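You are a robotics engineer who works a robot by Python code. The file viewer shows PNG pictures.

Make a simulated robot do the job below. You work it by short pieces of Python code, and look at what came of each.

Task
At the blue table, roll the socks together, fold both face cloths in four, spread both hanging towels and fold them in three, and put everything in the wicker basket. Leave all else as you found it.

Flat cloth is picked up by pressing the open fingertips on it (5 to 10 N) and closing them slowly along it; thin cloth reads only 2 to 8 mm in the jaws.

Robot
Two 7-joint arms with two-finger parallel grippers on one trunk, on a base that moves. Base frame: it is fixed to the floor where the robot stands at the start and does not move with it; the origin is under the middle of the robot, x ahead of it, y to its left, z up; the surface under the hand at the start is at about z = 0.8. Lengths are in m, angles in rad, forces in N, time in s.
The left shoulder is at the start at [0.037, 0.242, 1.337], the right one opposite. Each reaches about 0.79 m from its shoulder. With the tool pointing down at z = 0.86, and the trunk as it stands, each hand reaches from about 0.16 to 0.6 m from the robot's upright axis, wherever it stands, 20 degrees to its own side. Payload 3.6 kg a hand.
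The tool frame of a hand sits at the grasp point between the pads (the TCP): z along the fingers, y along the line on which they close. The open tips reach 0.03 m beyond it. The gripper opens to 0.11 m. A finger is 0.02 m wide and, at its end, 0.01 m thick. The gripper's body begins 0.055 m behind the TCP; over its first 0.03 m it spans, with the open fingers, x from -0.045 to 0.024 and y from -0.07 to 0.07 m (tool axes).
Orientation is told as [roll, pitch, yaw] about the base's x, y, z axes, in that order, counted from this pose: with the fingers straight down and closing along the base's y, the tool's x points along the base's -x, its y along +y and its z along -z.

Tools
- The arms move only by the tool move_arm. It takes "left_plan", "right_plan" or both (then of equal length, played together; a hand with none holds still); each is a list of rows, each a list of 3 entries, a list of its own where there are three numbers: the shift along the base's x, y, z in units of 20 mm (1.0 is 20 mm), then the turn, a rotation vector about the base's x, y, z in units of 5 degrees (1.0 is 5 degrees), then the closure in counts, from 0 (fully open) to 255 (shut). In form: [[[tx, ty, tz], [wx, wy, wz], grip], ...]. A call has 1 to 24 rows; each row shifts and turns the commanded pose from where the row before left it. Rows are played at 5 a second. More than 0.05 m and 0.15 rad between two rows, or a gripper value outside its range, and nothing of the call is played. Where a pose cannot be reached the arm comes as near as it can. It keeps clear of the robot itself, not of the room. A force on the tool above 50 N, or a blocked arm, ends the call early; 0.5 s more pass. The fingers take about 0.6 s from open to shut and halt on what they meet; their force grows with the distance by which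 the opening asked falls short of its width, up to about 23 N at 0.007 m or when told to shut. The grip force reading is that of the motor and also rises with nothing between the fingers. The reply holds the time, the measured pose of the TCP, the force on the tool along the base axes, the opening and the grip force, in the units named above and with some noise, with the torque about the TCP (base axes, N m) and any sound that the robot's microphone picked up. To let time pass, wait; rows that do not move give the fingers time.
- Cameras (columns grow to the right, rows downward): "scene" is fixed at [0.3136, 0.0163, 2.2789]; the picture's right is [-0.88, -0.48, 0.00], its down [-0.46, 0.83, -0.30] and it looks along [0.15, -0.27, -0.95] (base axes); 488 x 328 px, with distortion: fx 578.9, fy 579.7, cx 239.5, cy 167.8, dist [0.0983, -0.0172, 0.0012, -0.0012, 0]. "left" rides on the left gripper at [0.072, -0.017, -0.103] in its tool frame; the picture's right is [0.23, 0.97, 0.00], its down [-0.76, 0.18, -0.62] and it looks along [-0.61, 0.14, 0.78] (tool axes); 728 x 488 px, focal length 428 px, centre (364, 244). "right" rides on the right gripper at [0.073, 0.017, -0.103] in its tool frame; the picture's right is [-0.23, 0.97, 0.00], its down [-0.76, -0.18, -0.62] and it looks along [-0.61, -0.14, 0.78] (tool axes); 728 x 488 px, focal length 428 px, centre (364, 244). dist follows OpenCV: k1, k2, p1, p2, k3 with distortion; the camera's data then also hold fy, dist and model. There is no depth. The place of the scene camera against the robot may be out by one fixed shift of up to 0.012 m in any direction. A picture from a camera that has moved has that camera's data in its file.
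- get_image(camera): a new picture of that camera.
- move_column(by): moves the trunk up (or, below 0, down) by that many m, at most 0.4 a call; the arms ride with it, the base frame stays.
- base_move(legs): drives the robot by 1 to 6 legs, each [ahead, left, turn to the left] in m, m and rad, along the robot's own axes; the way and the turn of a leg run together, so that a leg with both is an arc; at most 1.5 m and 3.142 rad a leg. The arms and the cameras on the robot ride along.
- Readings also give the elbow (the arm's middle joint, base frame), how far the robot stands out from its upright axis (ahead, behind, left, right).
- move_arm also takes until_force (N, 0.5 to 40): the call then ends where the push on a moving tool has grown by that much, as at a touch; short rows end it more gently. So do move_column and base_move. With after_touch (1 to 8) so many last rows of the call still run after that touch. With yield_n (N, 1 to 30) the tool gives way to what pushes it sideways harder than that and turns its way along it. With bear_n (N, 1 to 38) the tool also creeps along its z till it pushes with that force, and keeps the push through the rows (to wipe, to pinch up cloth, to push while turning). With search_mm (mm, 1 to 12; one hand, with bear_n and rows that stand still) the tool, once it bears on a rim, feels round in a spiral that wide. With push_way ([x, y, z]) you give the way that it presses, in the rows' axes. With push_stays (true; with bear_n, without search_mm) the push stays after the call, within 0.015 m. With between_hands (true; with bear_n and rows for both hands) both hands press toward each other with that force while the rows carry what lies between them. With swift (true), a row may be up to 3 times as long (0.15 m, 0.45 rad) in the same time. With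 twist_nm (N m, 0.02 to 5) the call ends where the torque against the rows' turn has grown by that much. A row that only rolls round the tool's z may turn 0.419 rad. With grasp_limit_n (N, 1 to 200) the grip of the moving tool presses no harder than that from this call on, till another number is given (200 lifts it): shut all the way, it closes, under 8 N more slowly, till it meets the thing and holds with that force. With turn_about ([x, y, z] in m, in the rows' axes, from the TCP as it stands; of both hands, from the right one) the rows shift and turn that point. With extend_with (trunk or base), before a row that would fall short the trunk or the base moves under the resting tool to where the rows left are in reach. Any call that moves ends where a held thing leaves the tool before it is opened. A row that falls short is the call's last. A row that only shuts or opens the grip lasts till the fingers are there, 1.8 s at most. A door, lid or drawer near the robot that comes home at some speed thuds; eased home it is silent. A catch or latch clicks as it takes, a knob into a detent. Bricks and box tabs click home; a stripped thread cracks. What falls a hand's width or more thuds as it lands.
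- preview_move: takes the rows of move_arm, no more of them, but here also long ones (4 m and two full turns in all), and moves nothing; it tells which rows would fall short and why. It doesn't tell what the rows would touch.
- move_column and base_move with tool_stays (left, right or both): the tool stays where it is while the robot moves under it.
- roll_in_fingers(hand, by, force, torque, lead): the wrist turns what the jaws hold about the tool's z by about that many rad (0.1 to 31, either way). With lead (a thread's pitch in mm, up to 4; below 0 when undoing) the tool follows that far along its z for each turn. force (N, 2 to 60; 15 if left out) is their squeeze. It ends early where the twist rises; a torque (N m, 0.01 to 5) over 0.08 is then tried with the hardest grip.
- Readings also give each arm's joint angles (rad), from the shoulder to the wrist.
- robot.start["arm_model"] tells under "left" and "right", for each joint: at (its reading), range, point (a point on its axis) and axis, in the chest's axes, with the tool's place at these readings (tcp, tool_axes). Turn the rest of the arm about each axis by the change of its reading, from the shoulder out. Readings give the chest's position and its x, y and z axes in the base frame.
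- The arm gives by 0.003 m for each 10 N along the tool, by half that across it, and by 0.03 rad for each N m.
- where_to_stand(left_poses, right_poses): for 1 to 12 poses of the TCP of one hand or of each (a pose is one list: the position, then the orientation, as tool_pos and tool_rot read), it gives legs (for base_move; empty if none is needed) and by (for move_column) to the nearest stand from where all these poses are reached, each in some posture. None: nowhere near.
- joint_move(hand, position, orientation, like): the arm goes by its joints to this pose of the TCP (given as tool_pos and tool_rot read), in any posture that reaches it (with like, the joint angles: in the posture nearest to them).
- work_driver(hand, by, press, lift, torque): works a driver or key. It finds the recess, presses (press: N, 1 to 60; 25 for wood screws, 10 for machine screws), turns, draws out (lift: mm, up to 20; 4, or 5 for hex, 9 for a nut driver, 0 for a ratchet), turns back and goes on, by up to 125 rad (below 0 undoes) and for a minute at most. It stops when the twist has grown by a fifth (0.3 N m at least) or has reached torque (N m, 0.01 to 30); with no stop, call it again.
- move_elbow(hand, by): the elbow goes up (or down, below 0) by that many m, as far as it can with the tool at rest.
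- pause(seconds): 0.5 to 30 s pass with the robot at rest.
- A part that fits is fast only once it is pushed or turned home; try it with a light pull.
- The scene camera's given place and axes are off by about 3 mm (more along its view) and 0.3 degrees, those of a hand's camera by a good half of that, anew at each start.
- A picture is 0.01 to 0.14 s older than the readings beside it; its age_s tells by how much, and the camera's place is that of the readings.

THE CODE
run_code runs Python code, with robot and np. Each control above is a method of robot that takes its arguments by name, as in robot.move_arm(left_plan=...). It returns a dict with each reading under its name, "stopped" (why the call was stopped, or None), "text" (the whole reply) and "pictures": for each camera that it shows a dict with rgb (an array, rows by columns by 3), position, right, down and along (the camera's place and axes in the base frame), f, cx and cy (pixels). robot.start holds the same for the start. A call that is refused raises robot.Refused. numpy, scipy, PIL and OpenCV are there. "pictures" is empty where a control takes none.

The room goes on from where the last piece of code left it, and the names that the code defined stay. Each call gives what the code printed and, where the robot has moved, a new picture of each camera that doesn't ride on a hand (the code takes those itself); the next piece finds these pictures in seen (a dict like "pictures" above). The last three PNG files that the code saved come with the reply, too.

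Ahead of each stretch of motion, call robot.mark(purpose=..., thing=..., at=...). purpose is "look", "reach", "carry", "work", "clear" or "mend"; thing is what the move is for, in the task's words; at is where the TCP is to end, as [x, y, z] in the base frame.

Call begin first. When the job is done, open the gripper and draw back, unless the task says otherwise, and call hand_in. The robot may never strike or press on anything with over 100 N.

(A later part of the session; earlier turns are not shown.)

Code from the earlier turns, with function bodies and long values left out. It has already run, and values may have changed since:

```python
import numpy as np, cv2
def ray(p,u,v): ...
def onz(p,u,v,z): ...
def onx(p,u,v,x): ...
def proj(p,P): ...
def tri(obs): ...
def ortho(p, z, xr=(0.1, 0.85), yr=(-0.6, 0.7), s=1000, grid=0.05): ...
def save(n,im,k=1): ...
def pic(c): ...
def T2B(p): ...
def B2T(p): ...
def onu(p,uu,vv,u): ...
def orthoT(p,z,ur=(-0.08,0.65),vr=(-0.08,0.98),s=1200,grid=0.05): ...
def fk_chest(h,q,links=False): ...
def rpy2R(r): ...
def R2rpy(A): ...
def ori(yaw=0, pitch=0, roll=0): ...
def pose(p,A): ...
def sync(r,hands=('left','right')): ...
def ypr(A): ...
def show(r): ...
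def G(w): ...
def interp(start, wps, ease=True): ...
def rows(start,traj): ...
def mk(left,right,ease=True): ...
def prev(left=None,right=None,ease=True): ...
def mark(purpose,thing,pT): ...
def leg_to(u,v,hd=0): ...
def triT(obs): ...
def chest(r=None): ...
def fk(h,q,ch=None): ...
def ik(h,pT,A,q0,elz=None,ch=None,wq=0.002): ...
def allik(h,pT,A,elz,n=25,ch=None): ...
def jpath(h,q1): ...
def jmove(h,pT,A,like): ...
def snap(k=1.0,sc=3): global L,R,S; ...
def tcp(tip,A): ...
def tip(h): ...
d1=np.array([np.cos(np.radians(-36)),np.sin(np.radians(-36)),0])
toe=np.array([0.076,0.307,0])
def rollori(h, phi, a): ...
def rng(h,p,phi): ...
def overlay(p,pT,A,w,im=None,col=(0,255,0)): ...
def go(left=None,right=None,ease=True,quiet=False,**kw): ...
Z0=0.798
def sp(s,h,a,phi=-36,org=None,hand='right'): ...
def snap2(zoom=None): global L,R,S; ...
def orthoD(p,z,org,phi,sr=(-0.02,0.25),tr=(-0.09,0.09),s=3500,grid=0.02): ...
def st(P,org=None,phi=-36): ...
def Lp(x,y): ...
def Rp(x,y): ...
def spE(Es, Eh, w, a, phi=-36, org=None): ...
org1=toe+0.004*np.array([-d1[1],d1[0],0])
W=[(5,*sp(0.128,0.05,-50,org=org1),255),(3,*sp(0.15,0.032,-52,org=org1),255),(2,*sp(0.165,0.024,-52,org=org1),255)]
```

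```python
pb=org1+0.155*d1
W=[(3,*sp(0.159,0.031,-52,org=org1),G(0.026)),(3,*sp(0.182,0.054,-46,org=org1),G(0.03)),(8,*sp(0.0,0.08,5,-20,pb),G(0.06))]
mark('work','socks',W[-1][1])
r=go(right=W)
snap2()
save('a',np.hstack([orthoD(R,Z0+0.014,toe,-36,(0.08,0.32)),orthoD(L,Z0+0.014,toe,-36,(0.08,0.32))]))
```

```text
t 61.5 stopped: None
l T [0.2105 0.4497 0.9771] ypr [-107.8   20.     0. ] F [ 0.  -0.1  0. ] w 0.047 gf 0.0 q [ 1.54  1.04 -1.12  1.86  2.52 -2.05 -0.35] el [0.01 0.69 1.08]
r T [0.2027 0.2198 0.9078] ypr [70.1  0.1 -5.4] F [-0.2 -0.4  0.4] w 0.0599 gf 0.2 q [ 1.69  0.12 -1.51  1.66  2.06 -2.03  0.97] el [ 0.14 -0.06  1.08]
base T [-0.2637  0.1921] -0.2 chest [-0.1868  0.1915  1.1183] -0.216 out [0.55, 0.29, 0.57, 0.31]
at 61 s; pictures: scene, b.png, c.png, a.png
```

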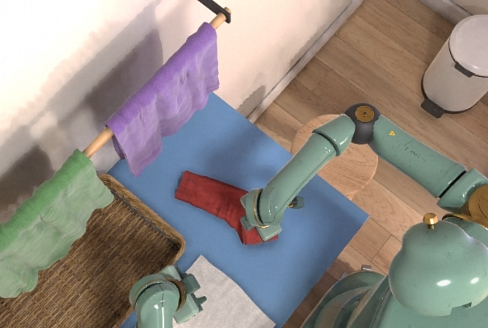

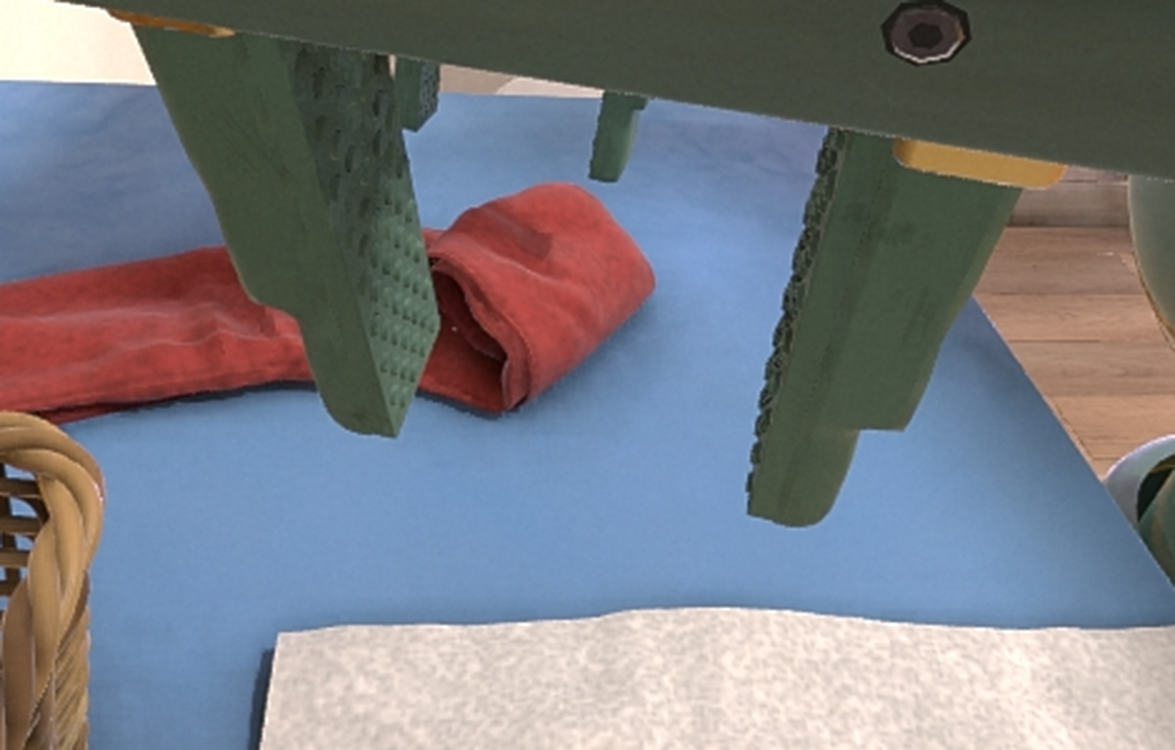

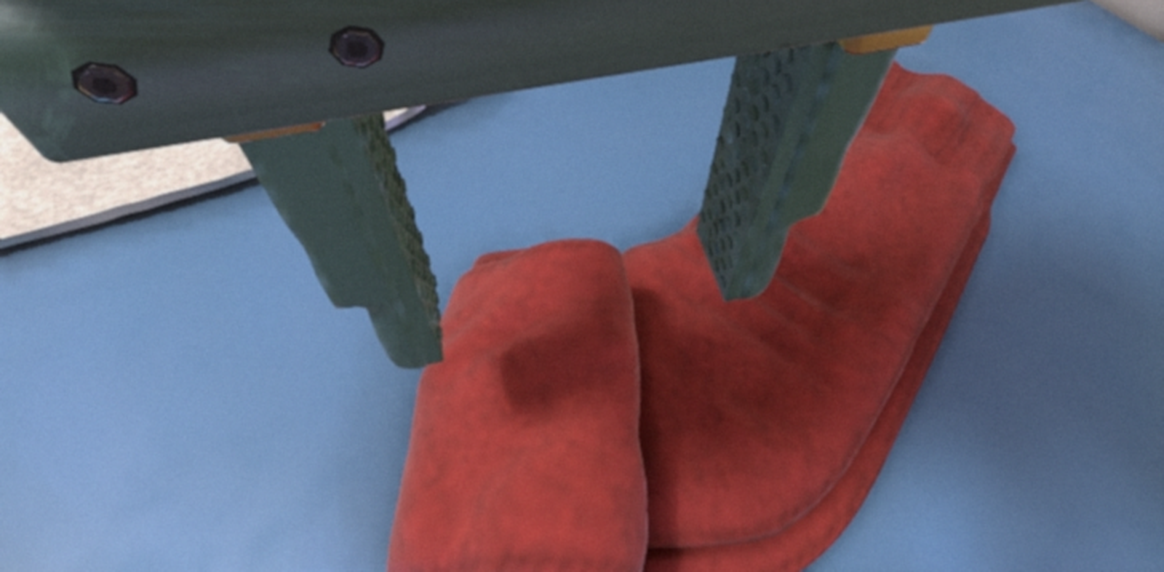

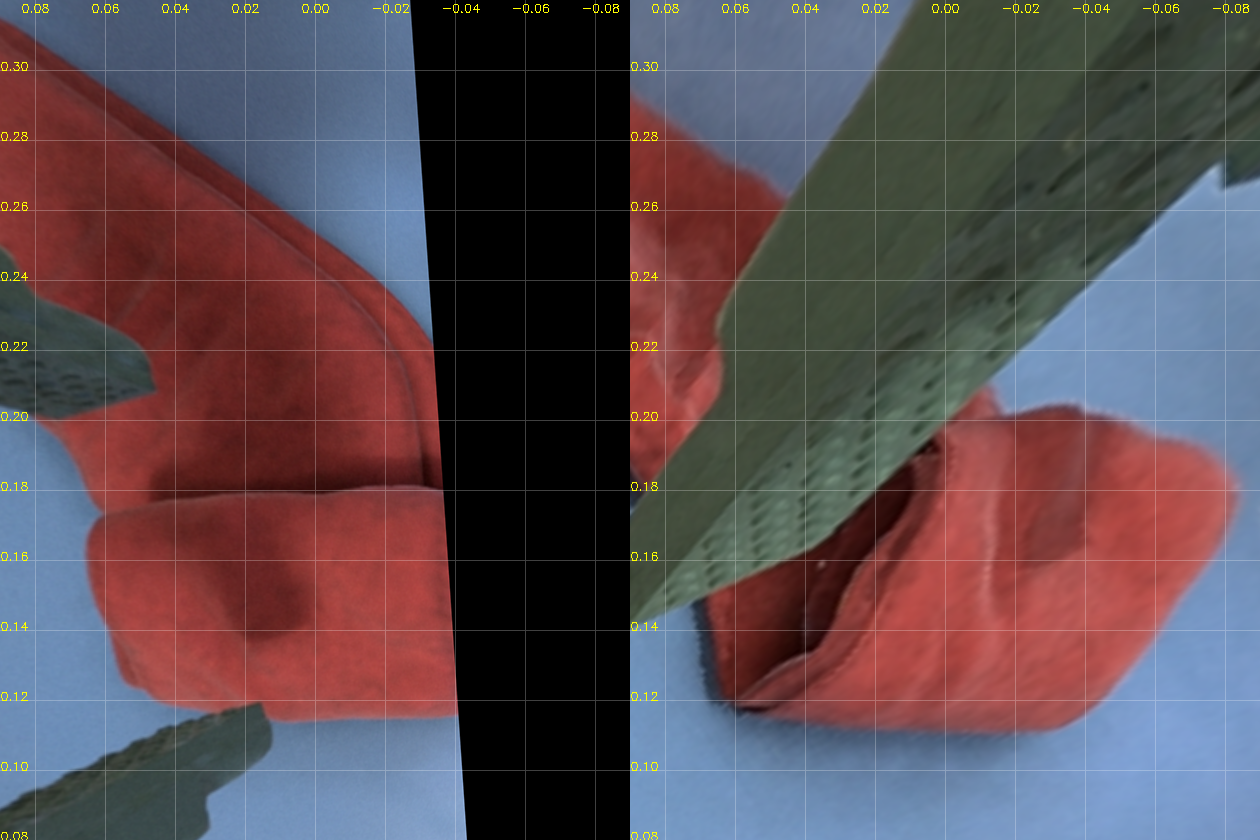

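```python
org1=toe+0.007*np.array([-d1[1],d1[0],0])
W=[(5,*spE(0.098,0.035,0.062,33,org=org1)),(3,*spE(0.104,0.0075,0.06,36,org=org1)),(2,*spE(0.114,0.0075,0.048,36,org=org1)),(5,*spE(0.128,0.016,0.008,36,org=org1)),(3,None,None,255)]
_=prev(right=W)
mark('work','socks',W[-2][1])
r=go(right=W)
snap2()
```

```text
right rows 18 max step 0.015 0.112
(every 1) every row is in reach
t 65.7 stopped: None
l T [0.2099 0.4497 0.9777] ypr [-107.8   20.     0. ] F [-0.   0.1  0. ] w 0.047 gf 0.0 q [ 1.54  1.04 -1.12  1.86  2.52 -2.05 -0.35] el [0.01 0.69 1.08]
r T [0.1726 0.2457 0.8403] ypr [ 54.   -0.2 -36.2] F [-0.2  0.3  1.1] w 0.0084 gf 17.1 q [ 1.78 -0.23 -1.95  1.62  1.9  -2.12  1.69] el [0.13 0.05 1.1 ]
base T [-0.2637  0.1921] -0.2 chest [-0.187   0.1915  1.1184] -0.216 out [0.55, 0.29, 0.57, 0.31]
at 66 s; pictures: scene, a.png, b.png, c.png
```

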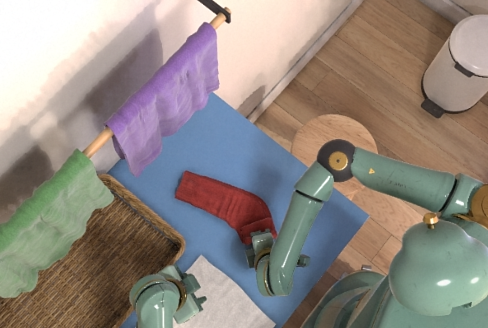

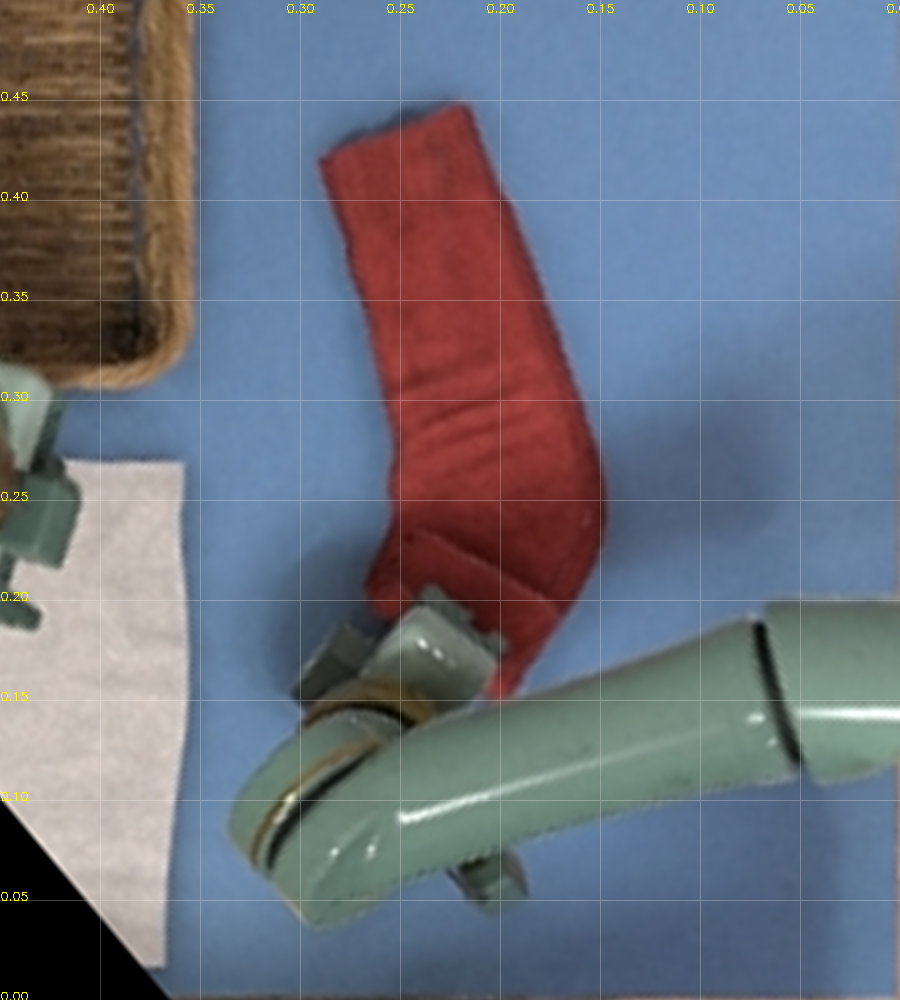

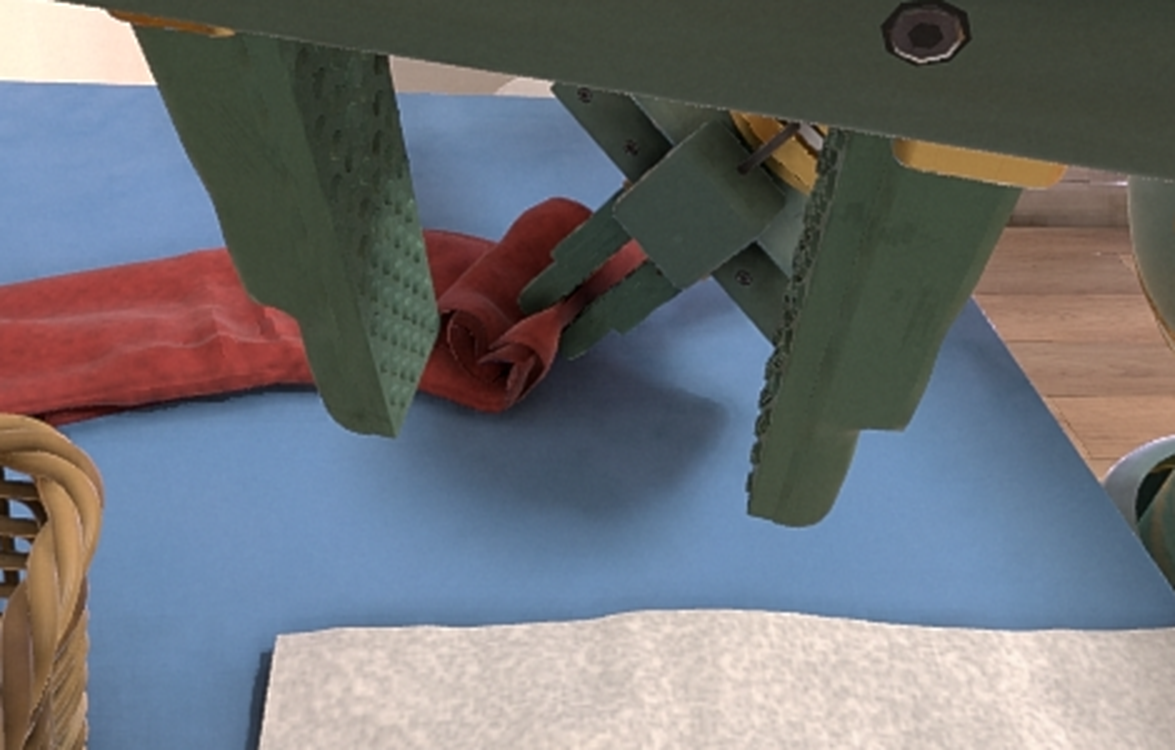

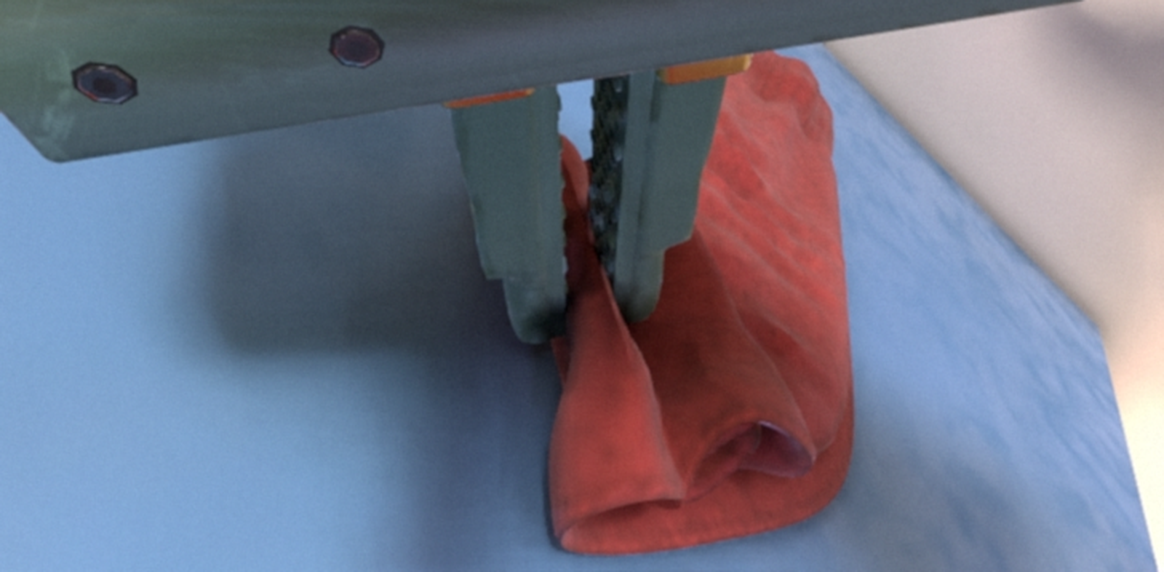

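```python
def tp(u,v,h,a,phi,hand='right'):
    A=rollori(hand,phi,a); return tcp([u,v,Z0+h],A),A
print(tip('right'))
W=[(6,*tp(0.10,0.228,0.026,28,-33),255),(3,*tp(0.108,0.225,0.046,12,-27),255),(4,*tp(0.135,0.216,0.06,-15,-16),255)]
_=prev(right=W+[(4,*tp(0.17,0.205,0.052,-38,-5),255),(3,*tp(0.195,0.198,0.034,-46,0),255)])
mark('work','socks',W[-1][1])
r=go(right=W)
snap2()
```

```text
[0.1863 0.2355 0.8164]
right rows 20 max step 0.02 0.127
(every 1) right hand would fall short: row 20 (row 20: joint 5 at its end (1 is at the shoulder); short by 0.005 m and 0.052 rad; another posture of the arm reaches the last pose; with extend_with the robot looks for a place from which the rows are in reach)
t 68.8 stopped: None
l T [0.21   0.4498 0.9776] ypr [-107.8   20.     0. ] F [0.1 0.1 0. ] w 0.047 gf 0.0 q [ 1.54  1.04 -1.12  1.86  2.52 -2.05 -0.35] el [0.01 0.69 1.08]
r T [0.1438 0.2142 0.8872] ypr [74.1 -0.1 14.9] F [-0.3 -0.5  0.6] w 0.0076 gf 15.7 q [ 1.57  0.19 -1.45  1.7   2.27 -1.98  0.86] el [ 0.14 -0.08  1.05]
base T [-0.2637  0.1921] -0.2 chest [-0.1865  0.1918  1.1175] -0.217 out [0.55, 0.29, 0.57, 0.33]
at 69 s; pictures: scene, a.png, b.png, c.png
```

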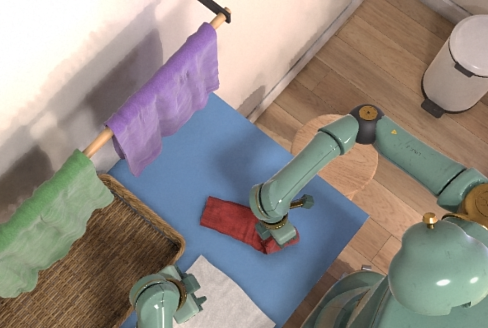

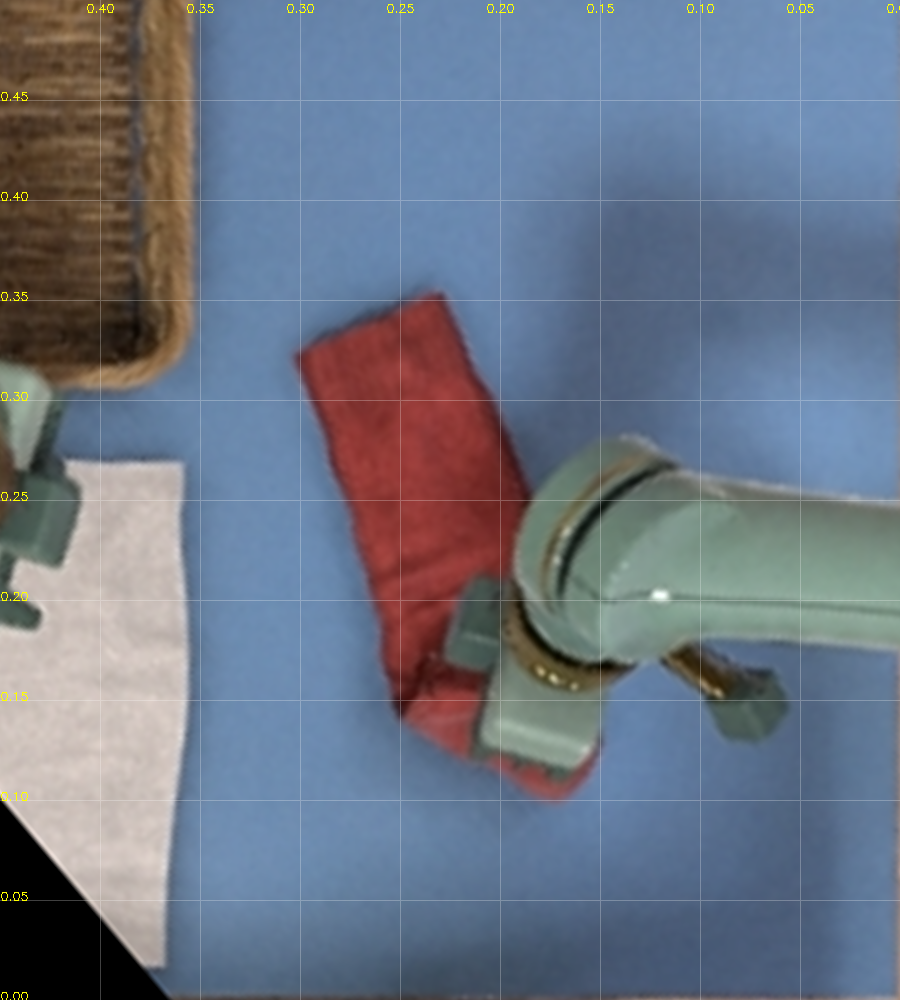

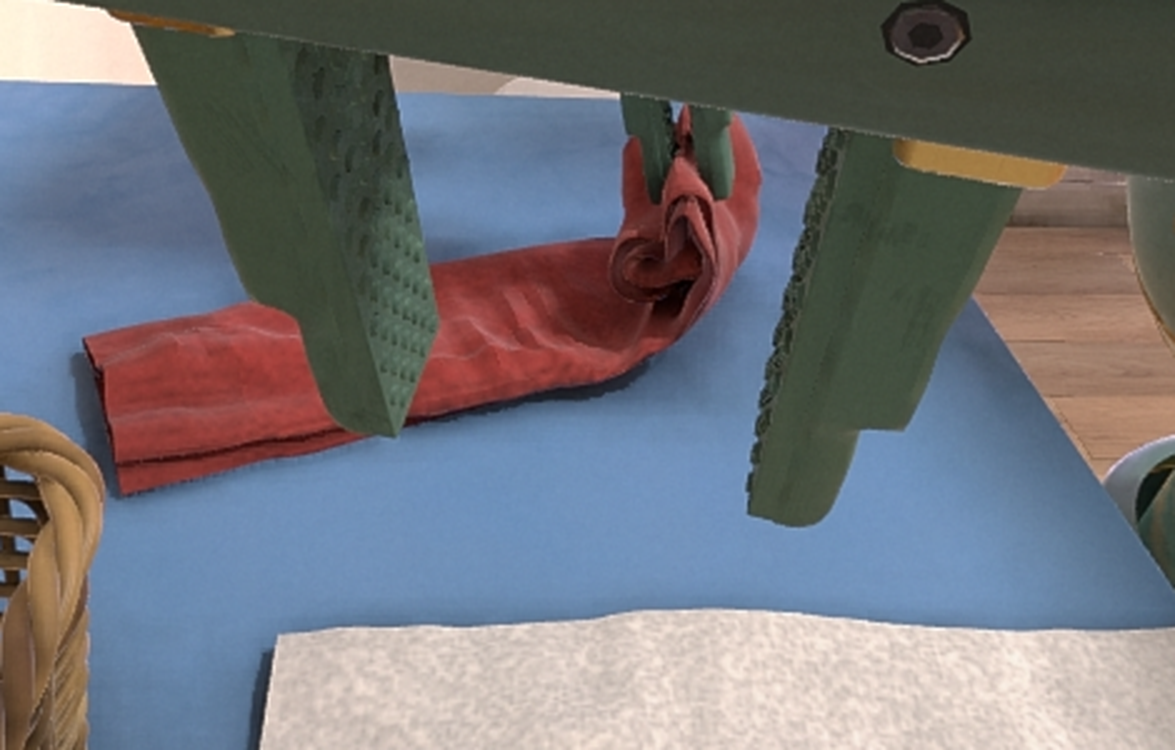

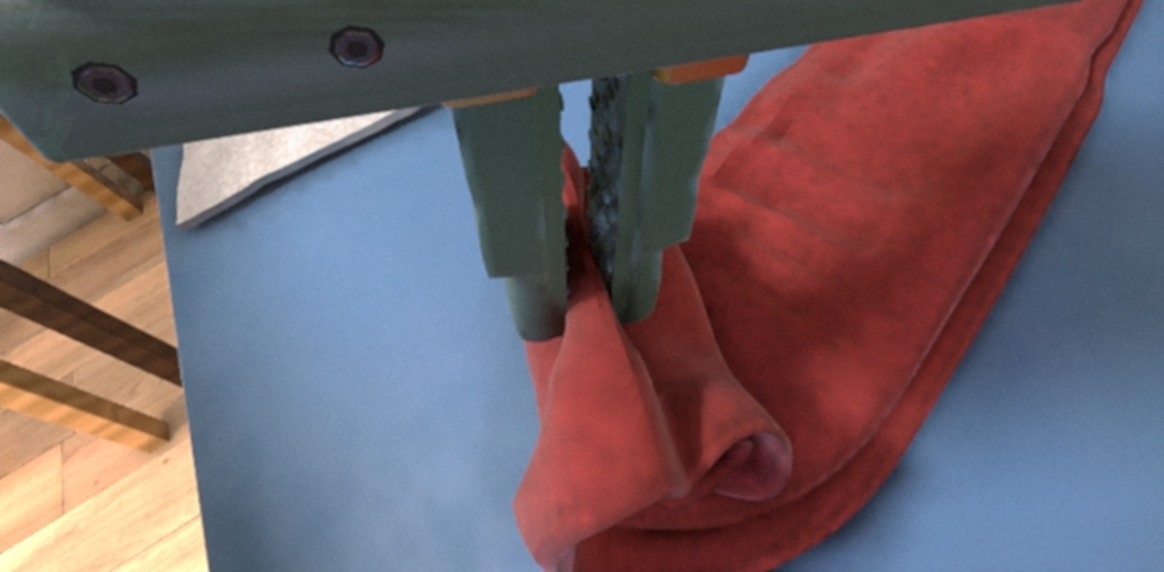

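```python
W=[(4,*tp(0.168,0.206,0.056,-33,0),255),(4,*tp(0.198,0.208,0.034,-38,10),255)]
_=prev(right=W)
W2=[(4,*tp(0.168,0.206,0.056,-35,-3),255),(4,*tp(0.198,0.208,0.034,-41,5),255)]
_=prev(right=W2)
```

```text
right rows 8 max step 0.014 0.105
(every 1) every row is in reach
right rows 8 max step 0.015 0.104
(every 1) every row is in reach
at 69 s; pictures: scene
```

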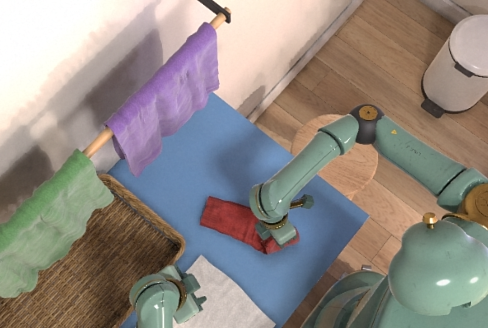

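```python
mark('work','socks',W[-1][1])
r=go(right=W)
snap2()
```

```text
t 70.8 stopped: None
l T [0.2099 0.4497 0.9777] ypr [-107.8   20.     0. ] F [-0.   0.1  0. ] w 0.047 gf 0.1 q [ 1.54  1.04 -1.12  1.86  2.52 -2.05 -0.35] el [0.01 0.69 1.08]
r T [0.2172 0.2108 0.8553] ypr [100.1   0.1  37.6] F [-0.5 -0.4  0.4] w 0.0073 gf 14.8 q [ 1.56 -0.17 -1.52  0.71  2.82 -2.54  0.21] el [0.13 0.03 1.05]
base T [-0.2637  0.1921] -0.2 chest [-0.1865  0.1915  1.1175] -0.217 out [0.65, 0.29, 0.57, 0.3]
at 71 s; pictures: scene, a.png, b.png, c.png
```

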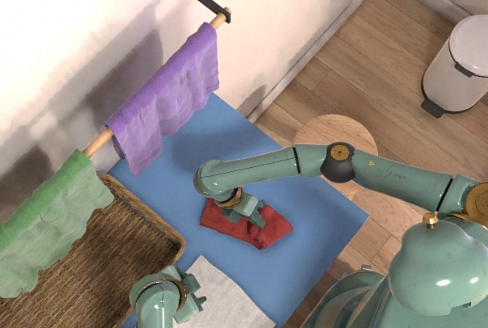

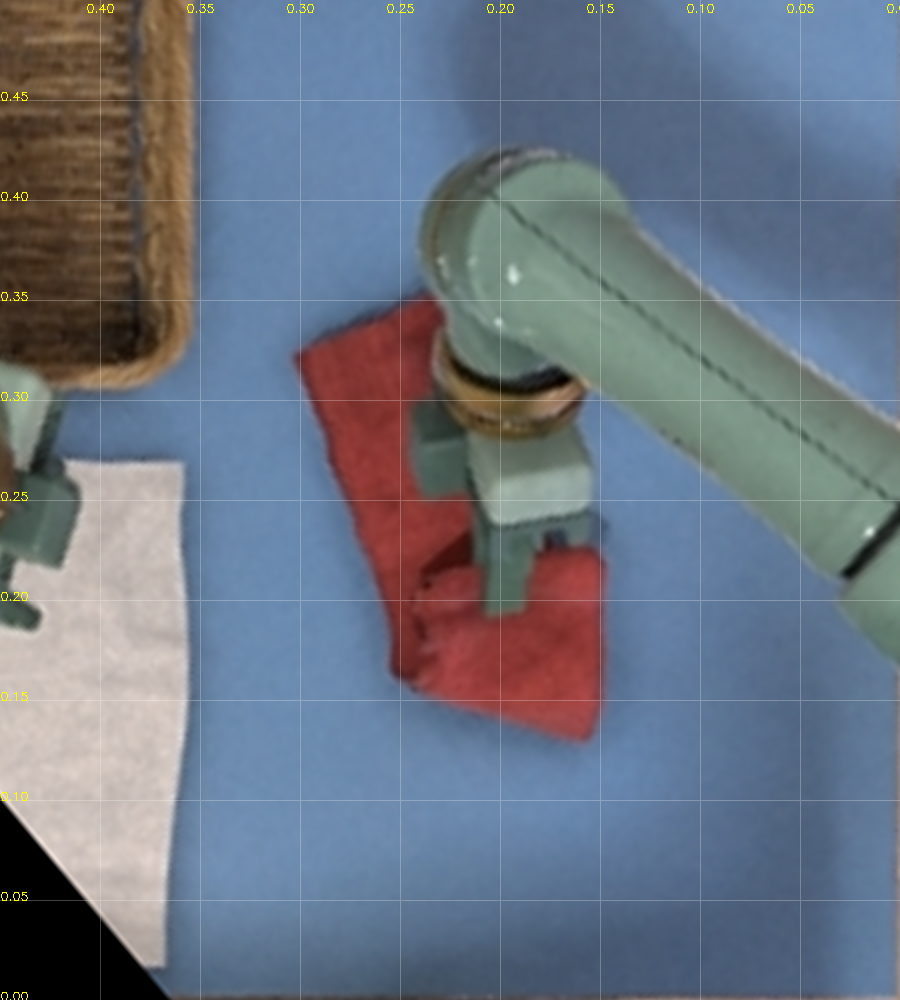

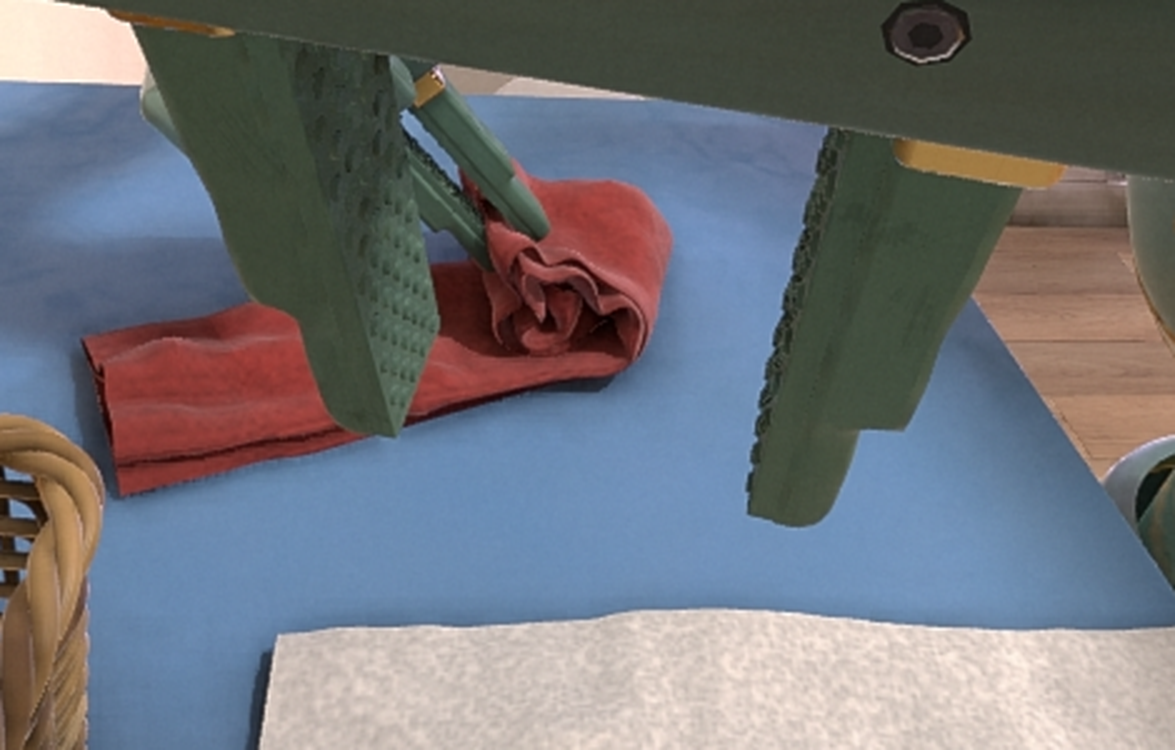

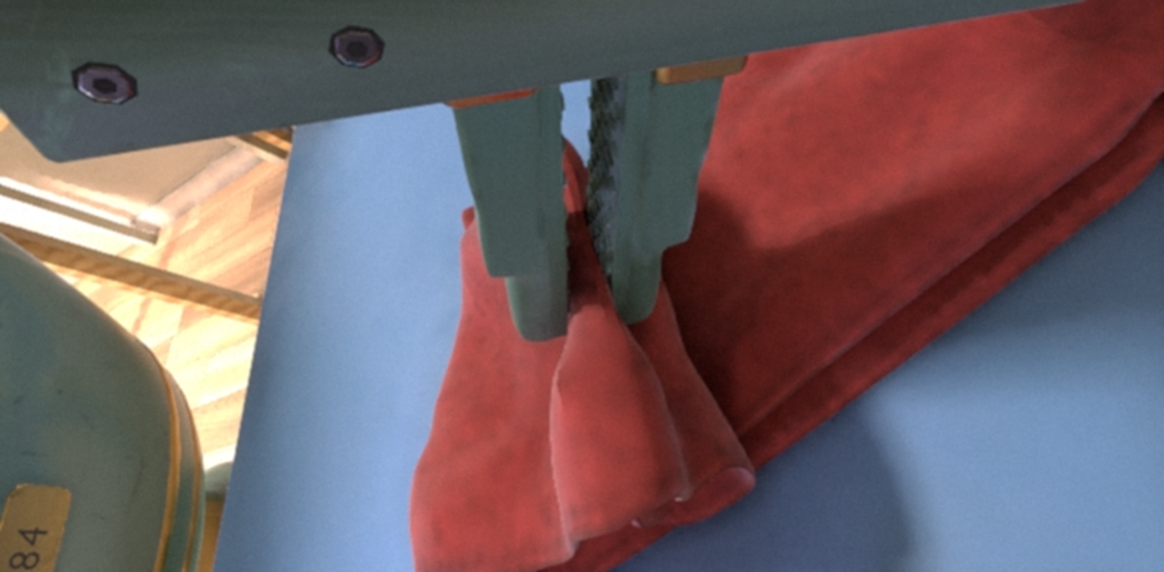

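```python
W=[(3,*tp(0.194,0.207,0.04,-36,10),G(0.026)),(3,*tp(0.208,0.21,0.068,-28,10),G(0.032)),(6,*tp(0.17,0.205,0.088,8,8),G(0.065))]
_=prev(right=W)
mark('work','socks',W[-1][1])
r=go(right=W)
snap2()
save('a',np.hstack([orthoT(R,Z0+0.016,(0.08,0.38),(0.12,0.32),3000,0.02),orthoT(L,Z0+0.016,(0.08,0.38),(0.12,0.32),3000,0.02)]))
```

```text
right rows 12 max step 0.014 0.105
(every 1) every row is in reach
t 73.7 stopped: None
l T [0.2099 0.4499 0.9776] ypr [-107.8   20.     0. ] F [-0.2  0.2  0. ] w 0.047 gf 0.2 q [ 1.54  1.04 -1.12  1.86  2.52 -2.05 -0.35] el [0.01 0.69 1.08]
r T [0.1666 0.2044 0.9158] ypr [98.3  0.2 -8.5] F [-0.3  0.5  0. ] w 0.0655 gf 0.1 q [ 1.58  0.2  -1.4   1.9   2.03 -2.17  0.68] el [ 0.14 -0.09  1.05]
base T [-0.2637  0.1921] -0.2 chest [-0.1869  0.1915  1.1184] -0.216 out [0.55, 0.29, 0.57, 0.34]
at 74 s; pictures: scene, b.png, c.png, a.png
```

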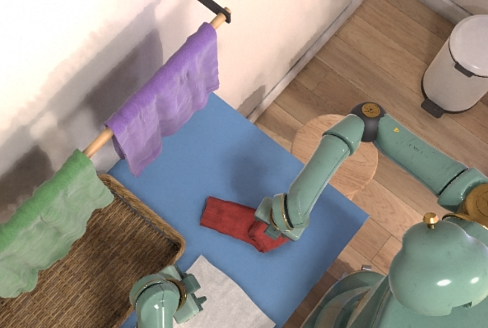

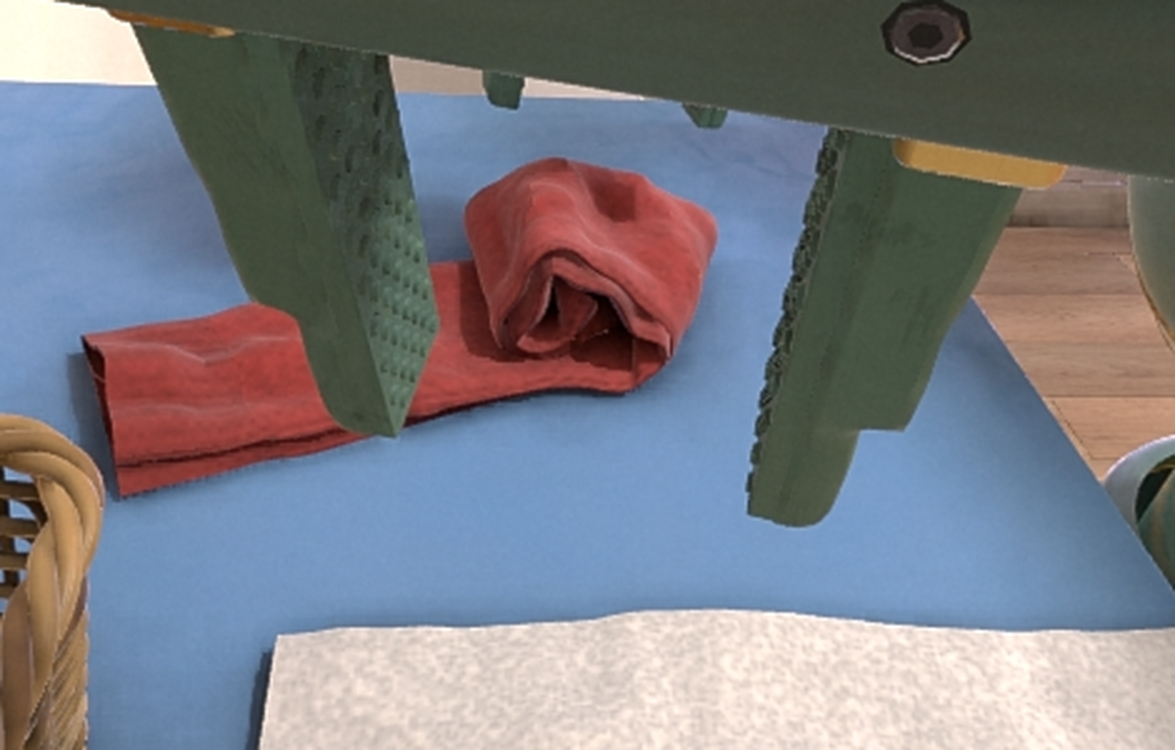

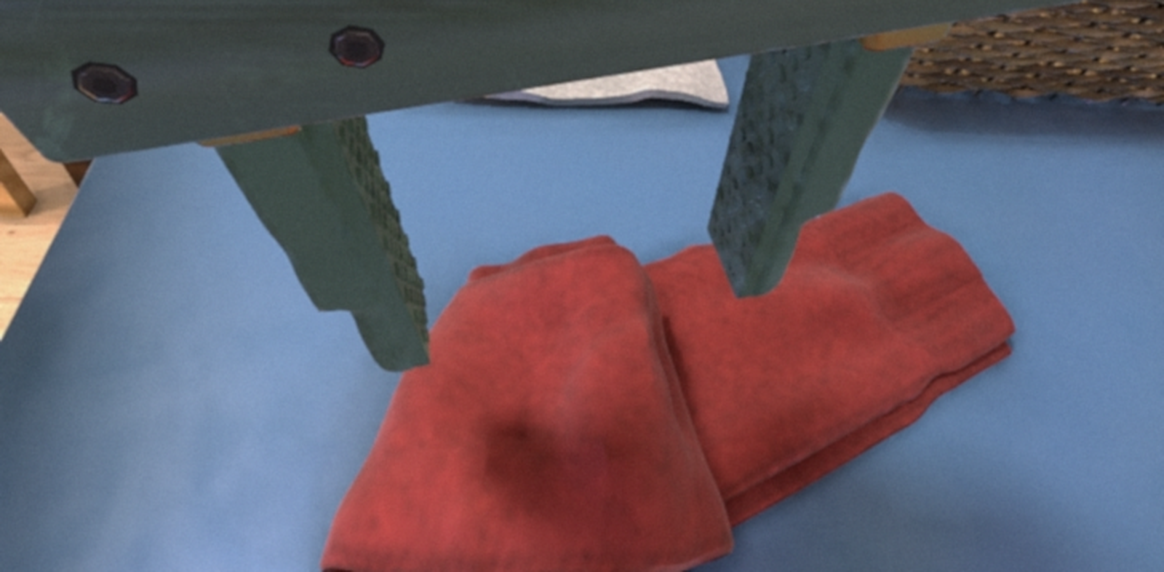

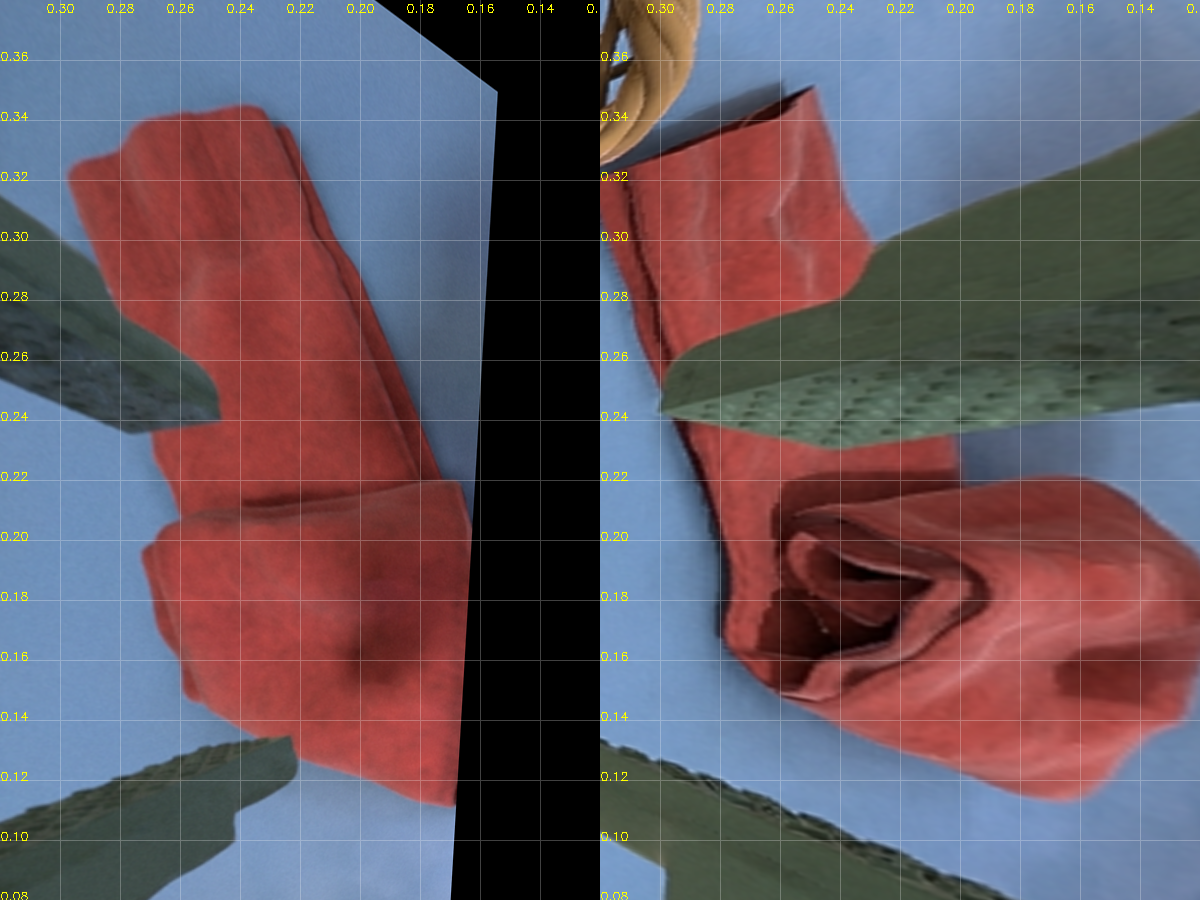

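```python
o2=np.array([0.124,0.201,0]); ph=-14
W=[(5,*spE(-0.016,0.04,0.06,33,ph,o2)),(3,*spE(-0.01,0.0075,0.057,36,ph,o2)),(2,*spE(0.0,0.0075,0.046,36,ph,o2)),(5,*spE(0.013,0.015,0.008,36,ph,o2)),(3,None,None,255)]
W2=[(5,*tp(0.078,0.176,0.028,22,-12),255),(3,*tp(0.088,0.178,0.052,8,-7),255),(4,*tp(0.125,0.186,0.068,-15,3),255)]
W3=[(4,*tp(0.17,0.2,0.052,-32,11),255),(4,*tp(0.203,0.211,0.02,-35,14),255)]
_=prev(right=W+W2+W3)
mark('work','socks',W[-2][1])
r=go(right=W)
snap2()
```

```text
right rows 38 max step 0.018 0.116
(every 2) right hand would fall short: row 11 (row 11: the arm would meet the robot's body; short by 0.021 m and 0.07 rad; another posture of the arm reaches the last pose; with extend_with the robot looks for a place from which the rows are in reach)
t 78.2 stopped: None
l T [0.2098 0.4499 0.9777] ypr [-107.8   20.     0. ] F [-0.   0.1 -0.1] w 0.047 gf 0.2 q [ 1.55  1.04 -1.12  1.86  2.52 -2.05 -0.35] el [0.01 0.69 1.08]
r T [0.1234 0.2012 0.8395] ypr [ 76.1  -0.2 -36.3] F [-0.1  0.3  0.7] w 0.0067 gf 15.3 q [ 1.67 -0.01 -1.91  2.08  1.69 -2.28  1.64] el [ 0.14 -0.02  1.07]
base T [-0.2637  0.1921] -0.2 chest [-0.1865  0.1916  1.1172] -0.217 out [0.55, 0.29, 0.57, 0.3]
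at 78 s; pictures: scene, a.png, b.png, c.png
```

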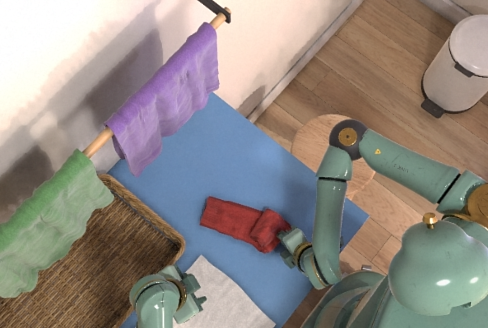

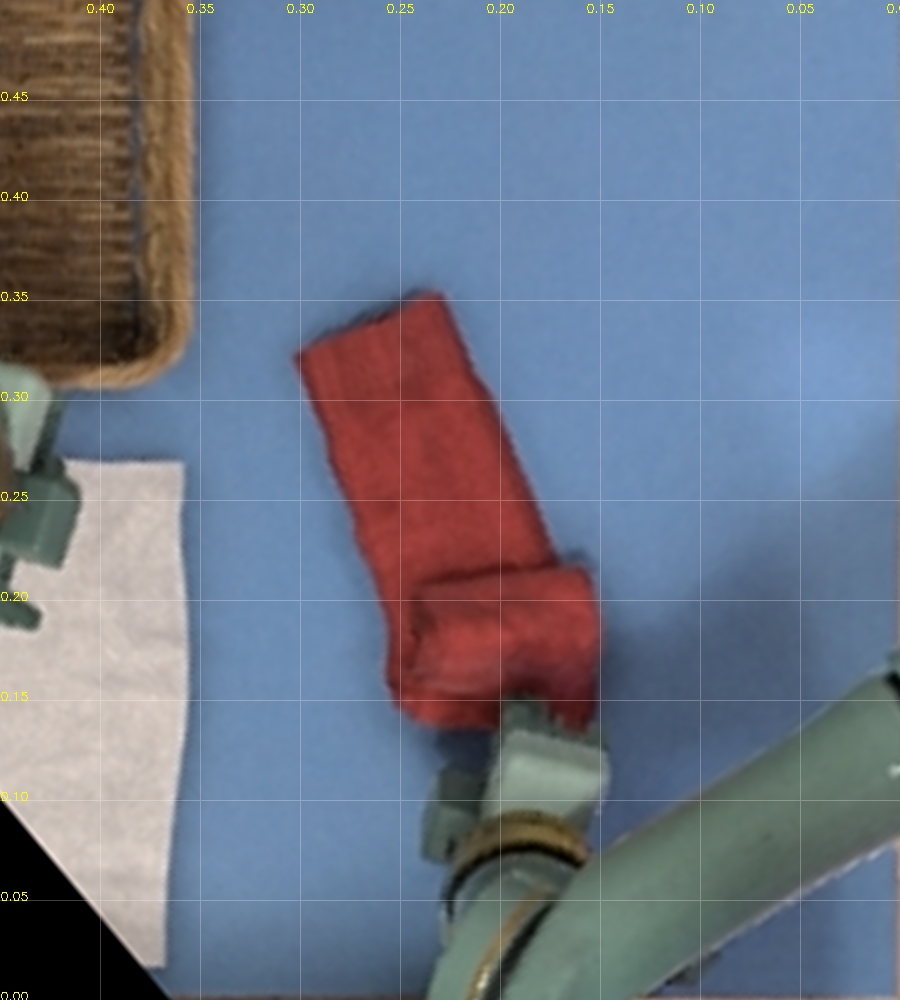

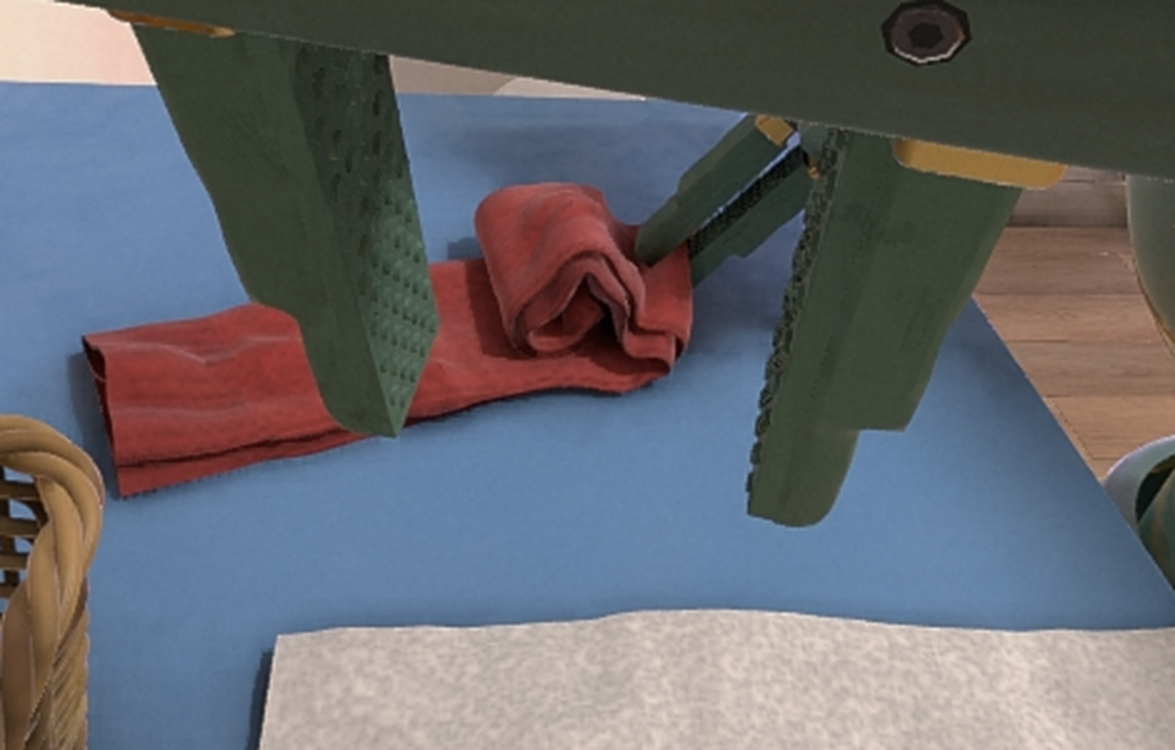

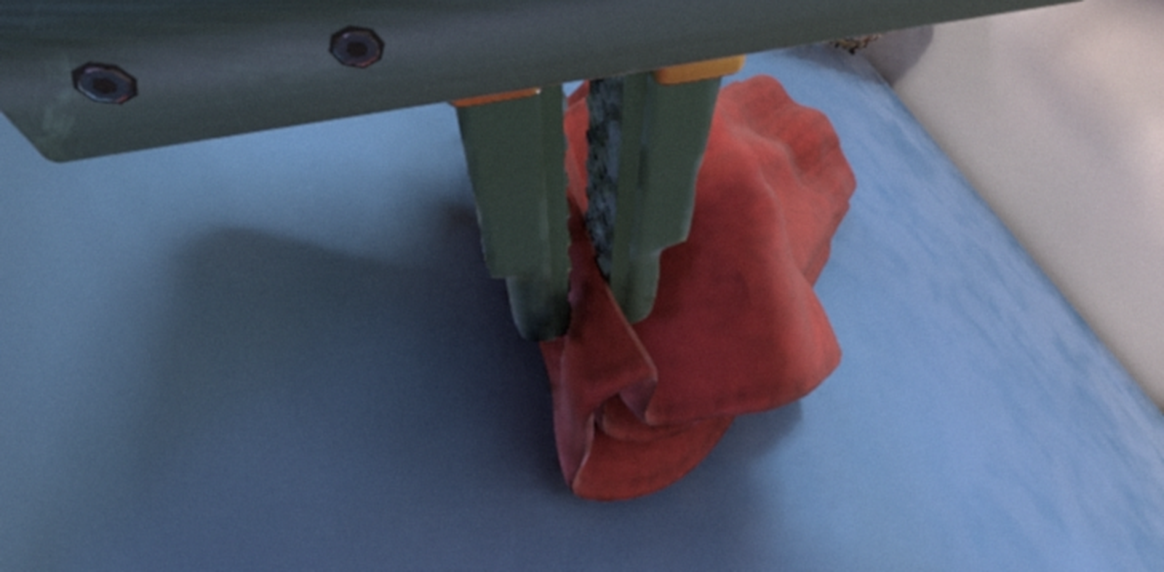

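```python
W2=[(5,*tp(0.088,0.18,0.028,14,-12),255),(3,*tp(0.112,0.184,0.054,2,-6),255),(3,*tp(0.15,0.192,0.066,-18,2),255)]
W3=[(4,*tp(0.19,0.204,0.052,-30,10),255),(4,*tp(0.218,0.214,0.022,-33,13),255)]
r=prev(right=W2+W3)
if 'every row' in r['text']:
    mark('work','socks',W3[-1][1])
    r=go(right=W2)
    snap2()
```

```text
right rows 19 max step 0.018 0.125
(every 1) every row is in reach
t 82.8 stopped: None
l T [0.2099 0.45   0.9776] ypr [-107.8   20.     0. ] F [-0.1  0.3  0.2] w 0.047 gf 0.0 q [ 1.54  1.04 -1.12  1.86  2.52 -2.05 -0.35] el [0.01 0.69 1.08]
r T [0.1597 0.1925 0.8923] ypr [92.4  0.1 17.6] F [-0.1 -0.3  0.2] w 0.0064 gf 15.1 q [ 1.58  0.19 -1.44  1.61  2.41 -2.14  0.56] el [ 0.14 -0.08  1.05]
base T [-0.2637  0.1921] -0.2 chest [-0.1867  0.1917  1.1178] -0.217 out [0.55, 0.29, 0.57, 0.33]
at 83 s; pictures: scene, a.png, b.png, c.png
```

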